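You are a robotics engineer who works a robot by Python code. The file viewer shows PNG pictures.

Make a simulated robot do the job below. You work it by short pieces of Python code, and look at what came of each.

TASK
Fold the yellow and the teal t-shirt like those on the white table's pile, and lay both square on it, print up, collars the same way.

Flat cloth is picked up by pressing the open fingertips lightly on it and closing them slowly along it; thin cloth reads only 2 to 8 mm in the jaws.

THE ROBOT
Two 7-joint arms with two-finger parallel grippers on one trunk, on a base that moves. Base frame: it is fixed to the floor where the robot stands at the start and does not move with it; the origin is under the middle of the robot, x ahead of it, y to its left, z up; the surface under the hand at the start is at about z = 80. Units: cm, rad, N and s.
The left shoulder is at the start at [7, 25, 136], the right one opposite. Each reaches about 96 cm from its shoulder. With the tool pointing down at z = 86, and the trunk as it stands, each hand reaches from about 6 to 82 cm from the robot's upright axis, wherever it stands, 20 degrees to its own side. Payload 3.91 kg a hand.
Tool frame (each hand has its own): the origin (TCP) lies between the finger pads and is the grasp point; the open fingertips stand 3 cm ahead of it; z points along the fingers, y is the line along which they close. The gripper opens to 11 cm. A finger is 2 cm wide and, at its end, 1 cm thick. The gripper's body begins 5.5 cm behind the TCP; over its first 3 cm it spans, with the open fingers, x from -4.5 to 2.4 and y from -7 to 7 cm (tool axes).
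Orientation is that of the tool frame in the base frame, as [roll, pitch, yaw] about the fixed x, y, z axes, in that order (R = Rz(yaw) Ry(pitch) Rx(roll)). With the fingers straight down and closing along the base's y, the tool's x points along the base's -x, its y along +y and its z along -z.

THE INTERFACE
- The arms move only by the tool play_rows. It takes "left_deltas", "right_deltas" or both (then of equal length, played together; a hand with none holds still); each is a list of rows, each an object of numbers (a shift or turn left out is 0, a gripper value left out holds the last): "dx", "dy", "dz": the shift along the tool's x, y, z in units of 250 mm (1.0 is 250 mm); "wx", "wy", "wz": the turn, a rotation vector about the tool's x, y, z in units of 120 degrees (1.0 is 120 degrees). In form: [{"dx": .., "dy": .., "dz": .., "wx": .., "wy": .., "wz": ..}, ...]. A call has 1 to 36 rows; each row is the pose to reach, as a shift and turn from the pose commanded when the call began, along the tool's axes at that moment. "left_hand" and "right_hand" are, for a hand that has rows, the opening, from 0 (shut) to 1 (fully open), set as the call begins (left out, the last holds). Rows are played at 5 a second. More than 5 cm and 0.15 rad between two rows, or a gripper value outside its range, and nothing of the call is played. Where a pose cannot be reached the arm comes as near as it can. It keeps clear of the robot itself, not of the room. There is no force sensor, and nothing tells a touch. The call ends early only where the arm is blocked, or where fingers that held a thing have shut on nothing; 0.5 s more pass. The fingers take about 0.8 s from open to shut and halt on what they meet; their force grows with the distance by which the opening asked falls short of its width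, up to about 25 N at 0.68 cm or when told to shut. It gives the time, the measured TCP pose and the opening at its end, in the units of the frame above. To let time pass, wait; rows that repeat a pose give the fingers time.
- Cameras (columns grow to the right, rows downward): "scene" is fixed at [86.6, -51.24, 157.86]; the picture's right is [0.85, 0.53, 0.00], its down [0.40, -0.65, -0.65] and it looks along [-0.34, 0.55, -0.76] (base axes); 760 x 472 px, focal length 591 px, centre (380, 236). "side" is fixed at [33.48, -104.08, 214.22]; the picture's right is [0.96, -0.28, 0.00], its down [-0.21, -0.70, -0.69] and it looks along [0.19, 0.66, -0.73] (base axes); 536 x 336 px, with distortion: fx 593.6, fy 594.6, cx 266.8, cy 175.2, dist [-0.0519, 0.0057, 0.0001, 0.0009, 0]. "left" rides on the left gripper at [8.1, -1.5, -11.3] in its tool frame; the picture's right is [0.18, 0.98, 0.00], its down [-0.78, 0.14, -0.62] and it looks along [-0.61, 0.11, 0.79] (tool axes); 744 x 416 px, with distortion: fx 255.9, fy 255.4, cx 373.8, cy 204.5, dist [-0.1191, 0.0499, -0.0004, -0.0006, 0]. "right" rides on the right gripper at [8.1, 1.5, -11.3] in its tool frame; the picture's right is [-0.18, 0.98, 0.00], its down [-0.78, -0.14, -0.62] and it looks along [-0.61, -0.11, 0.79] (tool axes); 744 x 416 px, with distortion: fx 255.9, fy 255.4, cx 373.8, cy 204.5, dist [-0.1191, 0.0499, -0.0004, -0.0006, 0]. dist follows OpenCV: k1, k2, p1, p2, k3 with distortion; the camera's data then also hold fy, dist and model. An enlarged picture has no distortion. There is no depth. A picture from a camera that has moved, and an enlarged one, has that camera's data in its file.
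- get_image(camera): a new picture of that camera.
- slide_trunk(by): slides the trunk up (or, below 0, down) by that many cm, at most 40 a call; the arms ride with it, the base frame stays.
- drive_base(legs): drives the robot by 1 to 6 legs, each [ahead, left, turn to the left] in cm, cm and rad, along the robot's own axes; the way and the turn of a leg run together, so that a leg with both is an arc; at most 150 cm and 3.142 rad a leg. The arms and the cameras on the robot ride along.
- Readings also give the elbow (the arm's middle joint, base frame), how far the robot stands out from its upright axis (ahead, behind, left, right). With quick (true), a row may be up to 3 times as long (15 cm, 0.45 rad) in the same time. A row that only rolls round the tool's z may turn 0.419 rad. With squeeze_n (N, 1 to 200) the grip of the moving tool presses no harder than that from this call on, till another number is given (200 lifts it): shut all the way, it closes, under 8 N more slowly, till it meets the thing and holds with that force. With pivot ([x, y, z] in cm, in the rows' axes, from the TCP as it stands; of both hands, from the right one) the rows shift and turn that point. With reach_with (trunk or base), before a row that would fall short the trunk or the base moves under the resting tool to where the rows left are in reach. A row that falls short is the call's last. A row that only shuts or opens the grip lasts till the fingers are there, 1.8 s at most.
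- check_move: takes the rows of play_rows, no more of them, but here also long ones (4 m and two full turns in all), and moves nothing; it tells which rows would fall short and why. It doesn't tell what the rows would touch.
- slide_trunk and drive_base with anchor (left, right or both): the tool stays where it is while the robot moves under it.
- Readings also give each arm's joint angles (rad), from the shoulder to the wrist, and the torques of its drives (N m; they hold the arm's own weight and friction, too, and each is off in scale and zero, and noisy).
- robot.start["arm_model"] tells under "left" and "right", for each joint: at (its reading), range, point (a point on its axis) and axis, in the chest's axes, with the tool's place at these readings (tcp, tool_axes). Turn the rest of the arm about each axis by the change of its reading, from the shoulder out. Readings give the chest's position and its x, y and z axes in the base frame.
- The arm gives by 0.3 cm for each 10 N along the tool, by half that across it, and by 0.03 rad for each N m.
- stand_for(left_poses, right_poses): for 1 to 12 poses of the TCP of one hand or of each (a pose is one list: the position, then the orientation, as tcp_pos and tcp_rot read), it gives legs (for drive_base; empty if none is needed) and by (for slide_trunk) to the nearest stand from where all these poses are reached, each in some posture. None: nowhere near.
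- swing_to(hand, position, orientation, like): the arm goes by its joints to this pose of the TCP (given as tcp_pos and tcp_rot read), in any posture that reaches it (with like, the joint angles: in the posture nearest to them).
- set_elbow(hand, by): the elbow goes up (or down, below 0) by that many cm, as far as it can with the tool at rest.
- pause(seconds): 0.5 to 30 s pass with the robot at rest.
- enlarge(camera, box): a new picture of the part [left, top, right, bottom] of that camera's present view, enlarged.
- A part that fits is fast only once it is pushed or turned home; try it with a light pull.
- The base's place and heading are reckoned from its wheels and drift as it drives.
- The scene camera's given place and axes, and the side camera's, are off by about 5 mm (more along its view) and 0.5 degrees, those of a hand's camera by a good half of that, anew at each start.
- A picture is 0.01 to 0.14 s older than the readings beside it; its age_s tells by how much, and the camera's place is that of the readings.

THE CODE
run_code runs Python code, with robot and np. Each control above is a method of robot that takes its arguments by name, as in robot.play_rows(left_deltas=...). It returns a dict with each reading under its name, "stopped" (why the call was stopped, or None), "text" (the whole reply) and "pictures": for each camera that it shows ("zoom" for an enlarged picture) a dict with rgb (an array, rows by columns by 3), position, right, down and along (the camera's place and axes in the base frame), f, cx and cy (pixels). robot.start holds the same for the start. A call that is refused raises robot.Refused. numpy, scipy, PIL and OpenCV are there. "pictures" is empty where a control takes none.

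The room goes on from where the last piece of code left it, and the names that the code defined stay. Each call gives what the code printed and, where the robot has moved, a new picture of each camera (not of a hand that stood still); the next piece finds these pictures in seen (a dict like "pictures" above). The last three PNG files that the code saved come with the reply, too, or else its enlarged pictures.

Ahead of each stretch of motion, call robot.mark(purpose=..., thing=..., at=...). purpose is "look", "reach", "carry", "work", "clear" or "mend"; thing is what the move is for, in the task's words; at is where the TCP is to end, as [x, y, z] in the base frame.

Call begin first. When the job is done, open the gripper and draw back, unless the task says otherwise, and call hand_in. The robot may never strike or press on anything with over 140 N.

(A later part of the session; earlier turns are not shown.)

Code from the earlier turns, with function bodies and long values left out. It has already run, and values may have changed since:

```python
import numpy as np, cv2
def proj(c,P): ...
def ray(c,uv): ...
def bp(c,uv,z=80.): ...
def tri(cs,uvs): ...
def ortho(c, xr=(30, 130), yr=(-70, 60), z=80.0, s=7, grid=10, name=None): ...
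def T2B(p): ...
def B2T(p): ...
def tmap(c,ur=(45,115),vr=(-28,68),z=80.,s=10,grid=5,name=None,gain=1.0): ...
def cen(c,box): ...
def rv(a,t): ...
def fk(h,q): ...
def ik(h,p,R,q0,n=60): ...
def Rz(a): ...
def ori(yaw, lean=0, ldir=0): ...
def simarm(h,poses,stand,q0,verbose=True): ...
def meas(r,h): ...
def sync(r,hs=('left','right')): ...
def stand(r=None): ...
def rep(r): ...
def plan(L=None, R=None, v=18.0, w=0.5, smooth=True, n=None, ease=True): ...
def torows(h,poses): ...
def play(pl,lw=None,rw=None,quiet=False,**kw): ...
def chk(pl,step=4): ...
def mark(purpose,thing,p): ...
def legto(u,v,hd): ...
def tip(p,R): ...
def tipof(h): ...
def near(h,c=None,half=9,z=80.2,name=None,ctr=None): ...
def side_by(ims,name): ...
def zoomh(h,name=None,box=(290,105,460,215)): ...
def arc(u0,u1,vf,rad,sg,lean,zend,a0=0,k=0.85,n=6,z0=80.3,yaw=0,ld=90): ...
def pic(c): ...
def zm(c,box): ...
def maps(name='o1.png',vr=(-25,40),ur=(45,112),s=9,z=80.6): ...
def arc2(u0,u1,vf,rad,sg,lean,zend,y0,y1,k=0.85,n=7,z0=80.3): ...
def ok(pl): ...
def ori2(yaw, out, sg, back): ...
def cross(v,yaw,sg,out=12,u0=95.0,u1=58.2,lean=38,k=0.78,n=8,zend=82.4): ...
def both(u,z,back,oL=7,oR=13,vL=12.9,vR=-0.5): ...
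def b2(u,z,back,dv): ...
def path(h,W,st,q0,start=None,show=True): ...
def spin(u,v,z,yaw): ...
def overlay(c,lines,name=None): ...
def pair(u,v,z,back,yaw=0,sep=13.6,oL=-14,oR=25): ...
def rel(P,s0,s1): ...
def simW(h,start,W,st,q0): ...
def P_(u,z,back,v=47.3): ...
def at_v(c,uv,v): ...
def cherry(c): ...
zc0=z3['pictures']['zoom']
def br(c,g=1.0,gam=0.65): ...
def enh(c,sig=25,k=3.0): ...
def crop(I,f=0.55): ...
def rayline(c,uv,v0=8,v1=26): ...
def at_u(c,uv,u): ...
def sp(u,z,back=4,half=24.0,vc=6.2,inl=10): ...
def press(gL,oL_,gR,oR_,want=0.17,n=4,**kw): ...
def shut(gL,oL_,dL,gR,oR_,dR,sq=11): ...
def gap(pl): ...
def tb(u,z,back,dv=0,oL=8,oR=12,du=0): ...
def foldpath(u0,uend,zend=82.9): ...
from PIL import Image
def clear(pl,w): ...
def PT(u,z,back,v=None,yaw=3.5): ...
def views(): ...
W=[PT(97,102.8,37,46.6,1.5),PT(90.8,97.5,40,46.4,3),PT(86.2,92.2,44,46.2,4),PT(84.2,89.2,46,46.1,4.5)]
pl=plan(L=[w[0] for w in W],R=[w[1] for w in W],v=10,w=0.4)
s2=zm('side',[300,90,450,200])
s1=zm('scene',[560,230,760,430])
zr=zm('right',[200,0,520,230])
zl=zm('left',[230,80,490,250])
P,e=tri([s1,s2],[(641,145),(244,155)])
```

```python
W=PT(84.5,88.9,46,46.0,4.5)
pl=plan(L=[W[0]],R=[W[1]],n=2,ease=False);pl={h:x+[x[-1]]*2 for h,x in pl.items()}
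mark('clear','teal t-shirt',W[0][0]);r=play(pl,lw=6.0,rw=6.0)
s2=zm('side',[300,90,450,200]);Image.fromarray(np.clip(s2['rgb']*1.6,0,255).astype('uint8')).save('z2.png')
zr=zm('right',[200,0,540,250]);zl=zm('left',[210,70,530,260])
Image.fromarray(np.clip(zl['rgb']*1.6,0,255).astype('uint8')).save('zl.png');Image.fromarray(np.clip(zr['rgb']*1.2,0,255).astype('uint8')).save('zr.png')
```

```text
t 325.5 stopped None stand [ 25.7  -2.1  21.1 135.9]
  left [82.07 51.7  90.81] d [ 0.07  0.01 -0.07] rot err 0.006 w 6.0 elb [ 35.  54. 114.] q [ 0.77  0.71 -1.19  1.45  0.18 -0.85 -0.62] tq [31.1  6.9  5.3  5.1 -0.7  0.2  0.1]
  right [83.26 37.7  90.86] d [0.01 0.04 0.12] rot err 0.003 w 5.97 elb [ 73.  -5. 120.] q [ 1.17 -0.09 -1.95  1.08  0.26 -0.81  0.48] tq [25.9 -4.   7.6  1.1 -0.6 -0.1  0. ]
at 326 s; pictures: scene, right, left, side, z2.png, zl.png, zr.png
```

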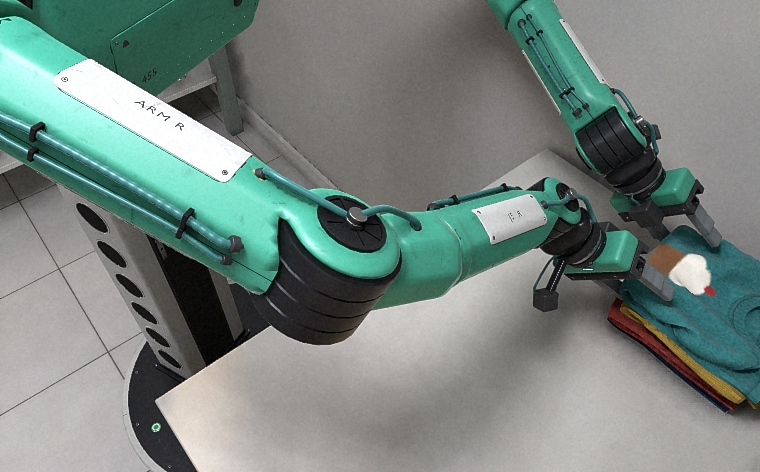

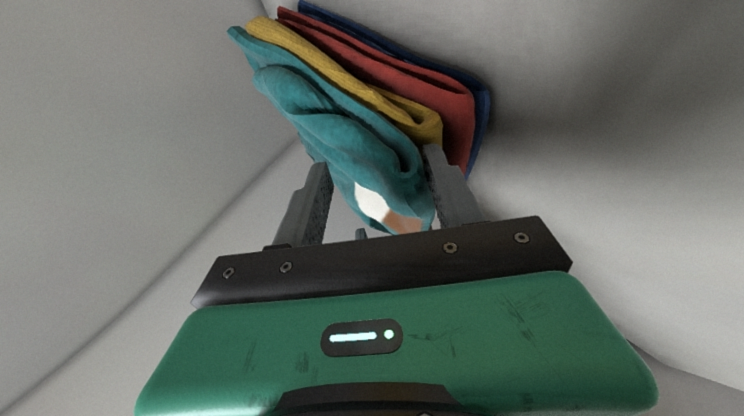

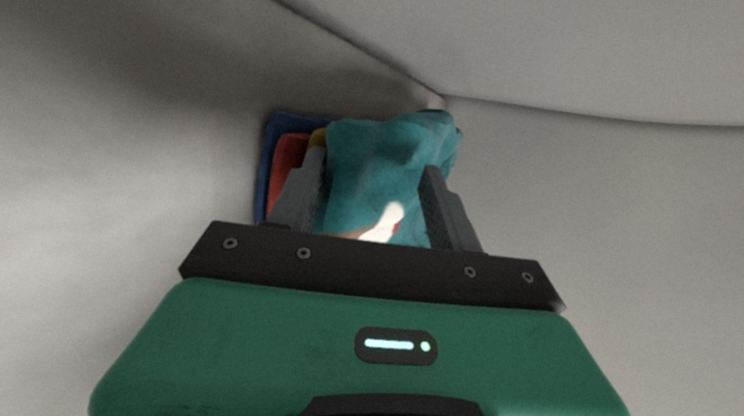

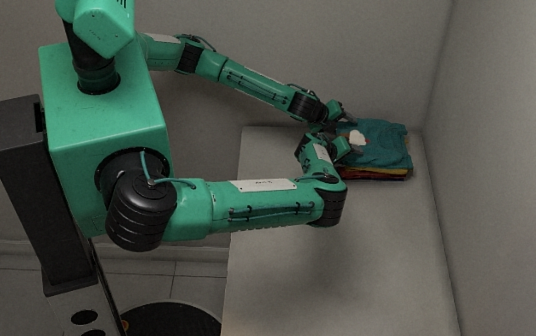

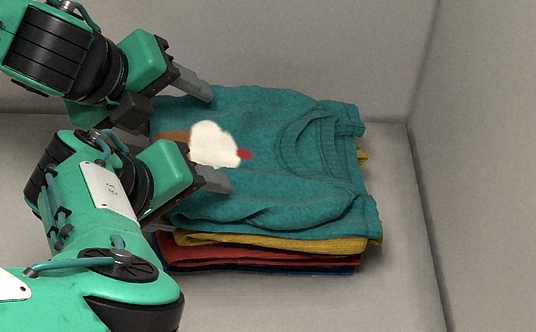

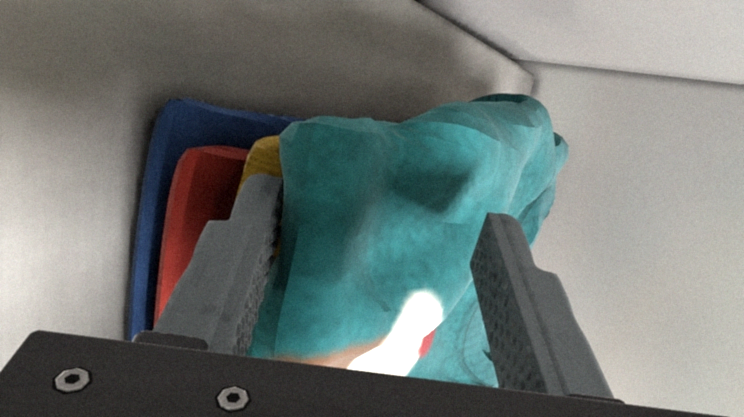

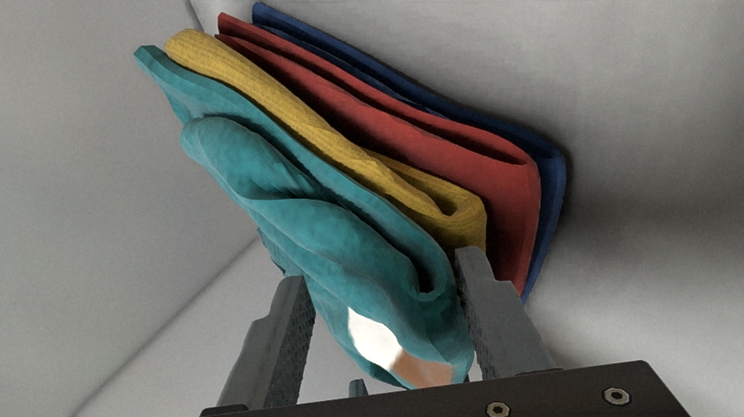

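```python
W=PT(81.3,90.9,46,44.8,4.5)
pl=plan(L=[W[0]],R=[W[1]],v=6);chk(pl);assert ok(pl)
mark('clear','teal t-shirt',W[0][0]);r=play(pl)
s2=zm('side',[300,90,450,200]);Image.fromarray(np.clip(s2['rgb']*1.6,0,255).astype('uint8')).save('z2.png')
```

```text
left 6 rows; max err 0.000 max elbow v 56 min elbow z 114 end q [ 0.74  0.77 -1.19  1.59  0.17 -0.93 -0.6 ] elb [ 33.  56. 114.]
right 6 rows; max err 0.000 max elbow v -5 min elbow z 120 end q [ 1.19 -0.05 -1.94  1.23  0.25 -0.92  0.51] elb [ 74.  -6. 121.]
every row is in reach
t 327.3 stopped None stand [ 25.9  -2.6  21.  135.9]
  left [79.08 49.98 92.88] d [ 0.29 -0.51 -0.  ] rot err 0.009 w 6.0 elb [ 32.  56. 115.] q [ 0.75  0.79 -1.2   1.61  0.17 -0.92 -0.58] tq [30.6 16.6  5.7  4.1 -0.6  0.3 -0.1]
  right [80.31 36.24 92.89] d [ 0.27 -0.23  0.15] rot err 0.005 w 5.97 elb [ 74.  -7. 121.] q [ 1.19 -0.04 -1.93  1.24  0.25 -0.93  0.5 ] tq [25.1 -3.5  8.3  1.8 -0.6 -0.2  0. ]
at 327 s; pictures: scene, right, left, side, z2.png
```

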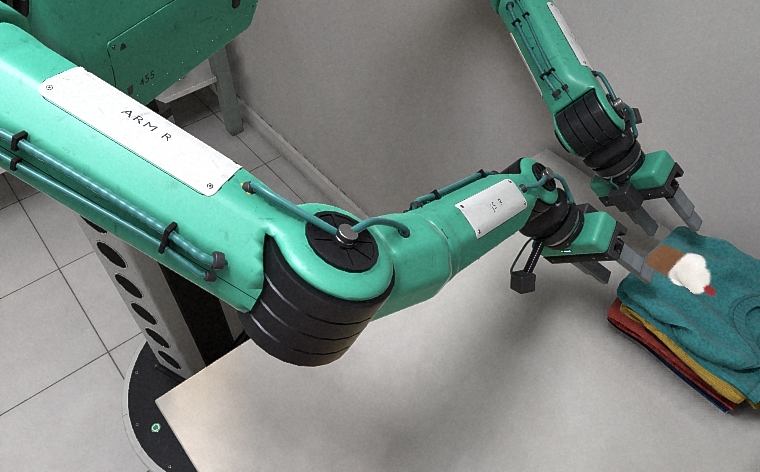

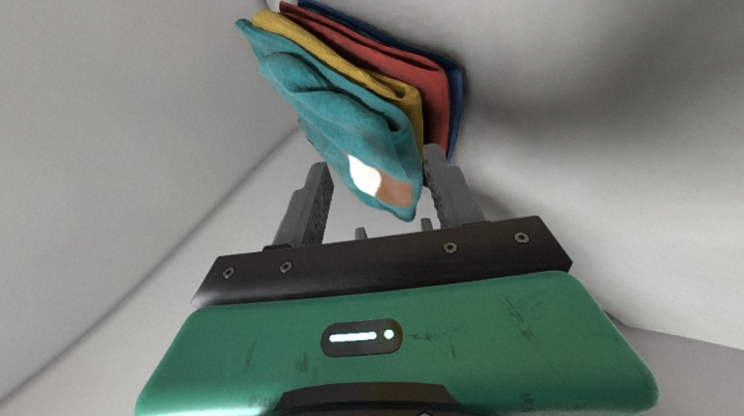

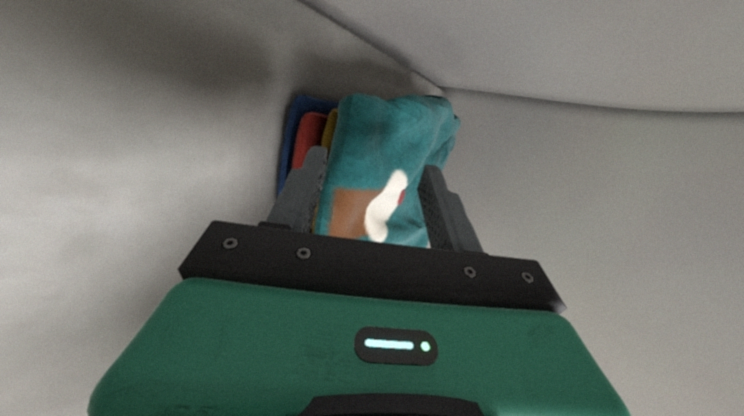

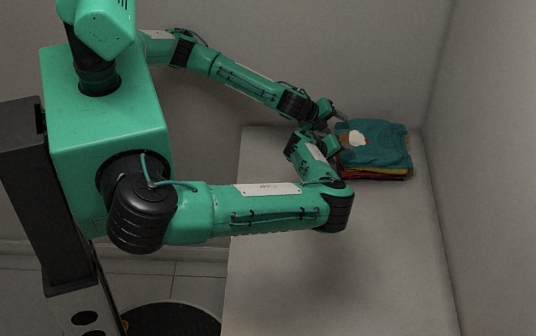

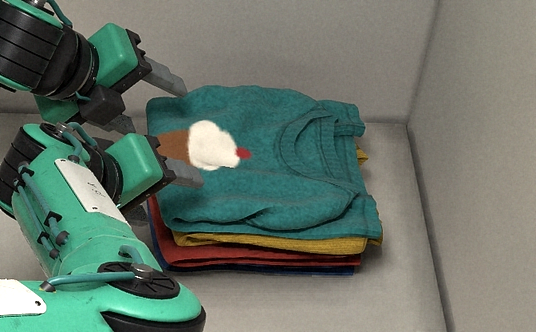

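```python
mark('clear','teal t-shirt',(66,41,93))
r=robot.drive_base(legs=[[-15,-4,0]]);sync(r);rep(r);print(r['text'][:300])
s2=zm('side',[320,105,435,195]);Image.fromarray(np.clip(s2['rgb']*1.6,0,255).astype('uint8')).save('z2.png')
s1=zm('scene',[570,210,760,430]);Image.fromarray(s1['rgb']).save('z1.png')
side_by([tmap(s1,ur=(76,110),vr=(32,62),s=16,z=88,grid=2),tmap(s2,ur=(76,110),vr=(32,62),s=16,z=88,gain=1.6,grid=2)],'m.png')
```

```text
t 329.4 stopped None stand [ 13.2 -11.2  21.3 135.9]
  left [66.15 41.75 92.79] d [0. 0. 0.] rot err 0.000 w 6.0 elb [ 20.  47. 115.] q [ 0.75  0.79 -1.2   1.6   0.17 -0.92 -0.58] tq [29.8  7.   4.6  4.7 -0.7  0.1 -0. ]
  right [67.44 27.7  92.79] d [0. 0. 0.] rot err 0.000 w 5.97 elb [ 61. -16. 121.] q [ 1.19 -0.04 -1.93  1.24  0.25 -0.93  0.5 ] tq [24.9 -4.2  8.2  1.7 -0.6 -0.1 -0. ]
clock: 329.4
left_tcp_pos: [76.04, 18.34, 92.79]
left_tcp_rot: [2.313, -0.215, 1.554]
left_width: 6.0
left_joint angles: [0.754, 0.789, -1.204, 1.602, 0.173, -0.925, -0.581]
left_joint torques: [29.84, 6.97, 4.62, 4.73, -0.68, 0.09, -0.02]
left_elbow: [33.59, 38.21, 114.89]
right_tcp_pos: [72.76, 4.
at 329 s; pictures: scene, right, left, side, z2.png, z1.png, m.png
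```

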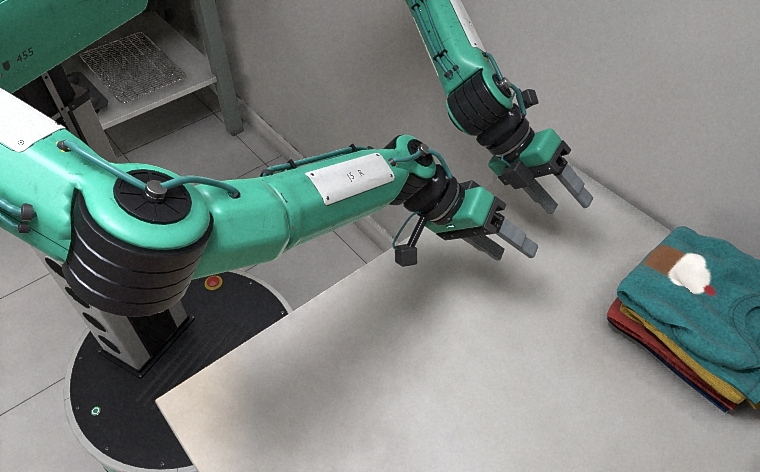

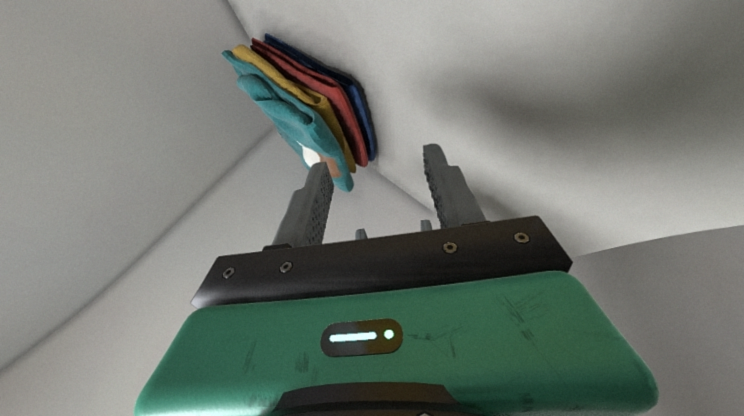

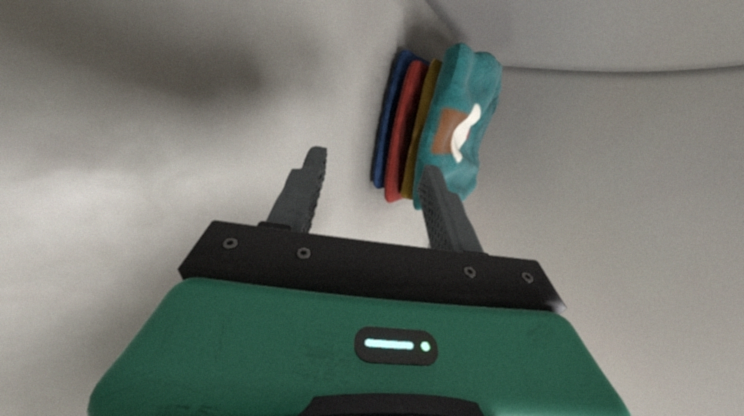

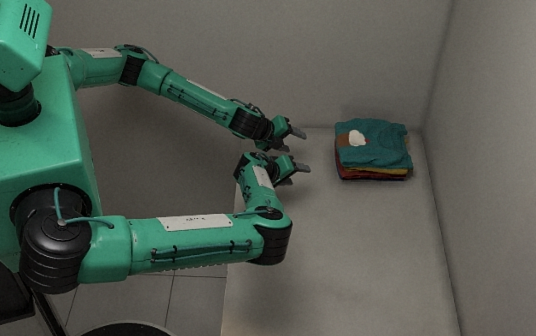

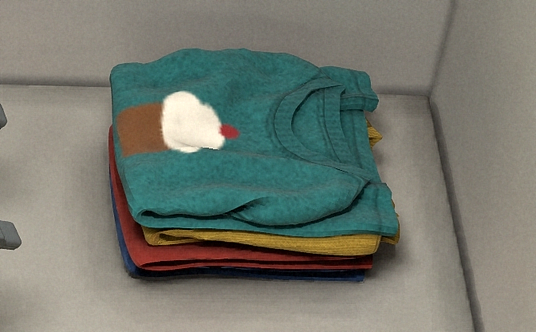

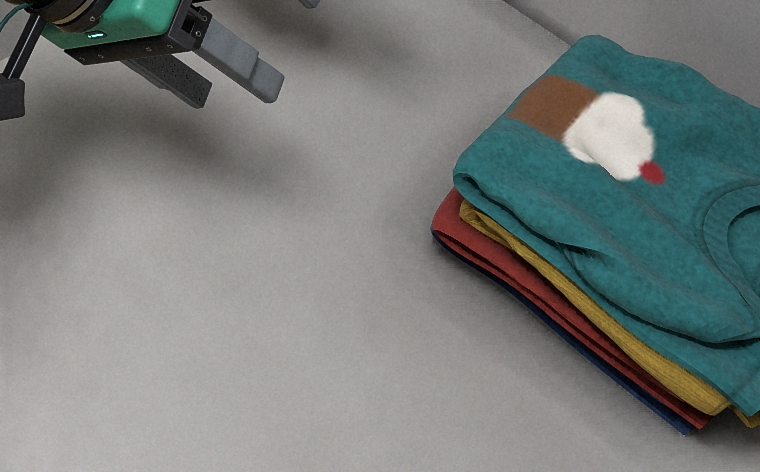

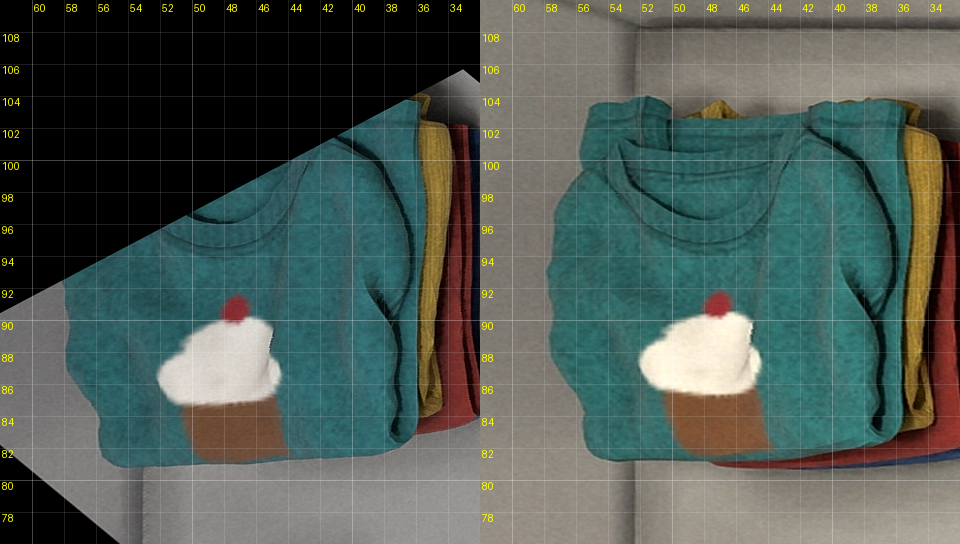

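```python
a0=s2['rgb'].astype(float)
r=robot.pause(seconds=4)
s2b=zm('side',[320,105,435,195]);s1b=zm('scene',[570,210,760,430])
print('change',np.abs(cv2.GaussianBlur(s2b['rgb'].astype(float),(9,9),0)-cv2.GaussianBlur(a0,(9,9),0)).max())
side_by([tmap(zc0,ur=(76,110),vr=(30,62),s=15,z=83.0,grid=2),tmap(s1b,ur=(76,110),vr=(30,62),s=15,z=83.0,grid=2)],'m.png')
for n,a,b in [('teal near-right',(456,177),(133,212)),('yellow near-right',(462,212),(146,237)),('red near-right',(432,228),(135,264)),('red far-right',(708,428),(372,267)),('teal far-right',(752,414),(397,238)),('teal near-left',(585,37),(113,68))]:
    P,e=tri([s1b,s2b],[a,b]);print(n,np.round(B2T(P),1),np.round(e,1))
zl=zm('left',[340,20,540,230]);Image.fromarray(np.clip(np.rot90(zl['rgb'])*1.5,0,255).astype('uint8')).save('zl.png')
zr=zm('right',[200,20,400,210]);Image.fromarray(np.clip(np.rot90(zr['rgb'],-1)*1.3,0,255).astype('uint8')).save('zr.png')
```

```text
change 6.163116455078125
teal near-right [82.5 36.9 88.2] [2.3 1.9]
yellow near-right [83.8 37.3 85. ] [1.1 0.9]
red near-right [83.  35.8 83.4] [0.4 0.3]
red far-right [102.9  38.2  81.4] [1.9 1.4]
teal far-right [103.9  37.1  86.3] [4.6 3.3]
teal near-left [81.4 53.  89.5] [0.4 0.3]
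at 333 s; pictures: scene, side, m.png, zl.png, zr.png
```

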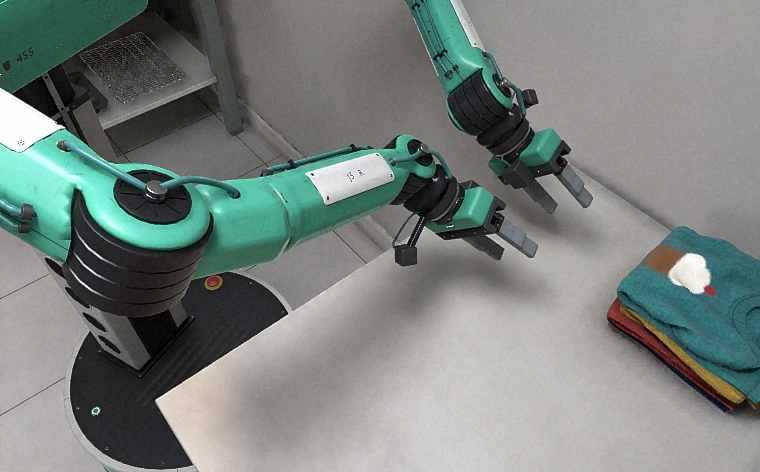

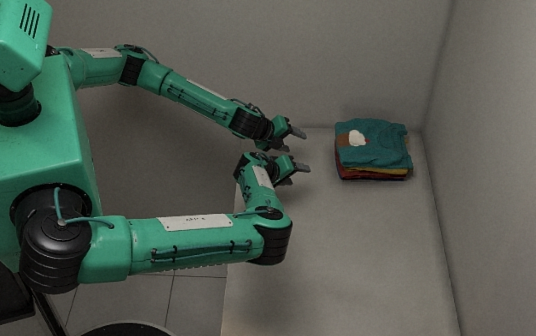

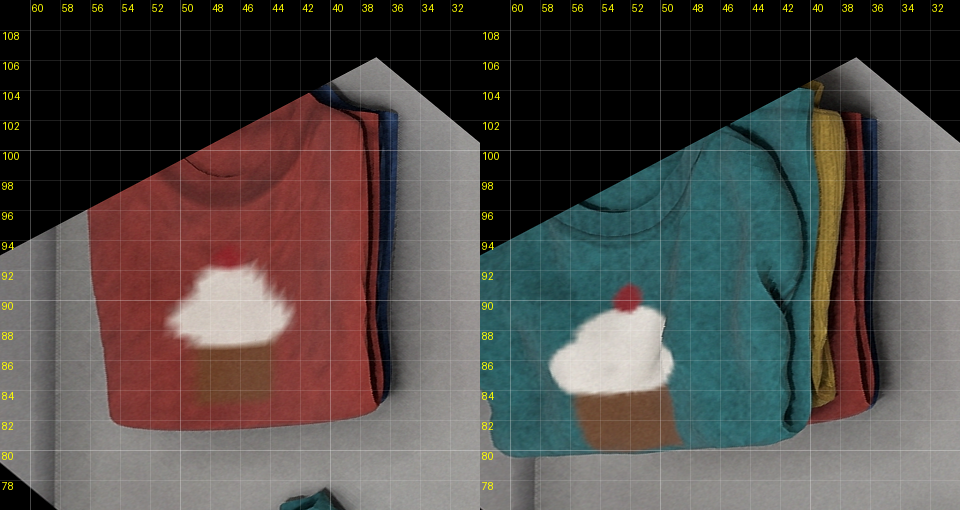

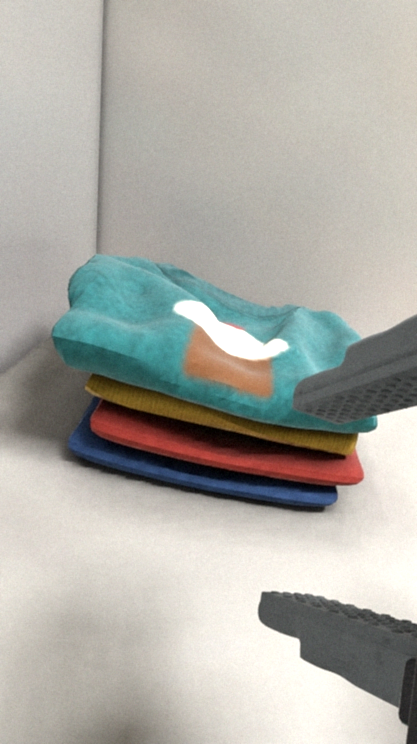

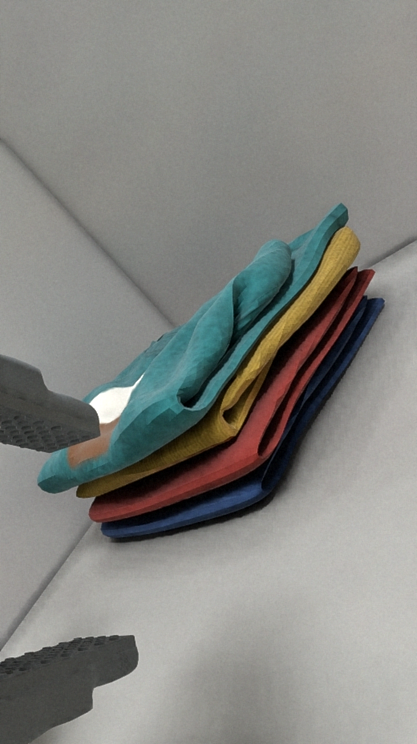

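Request:
hand_in()

```text
Handed in.
```

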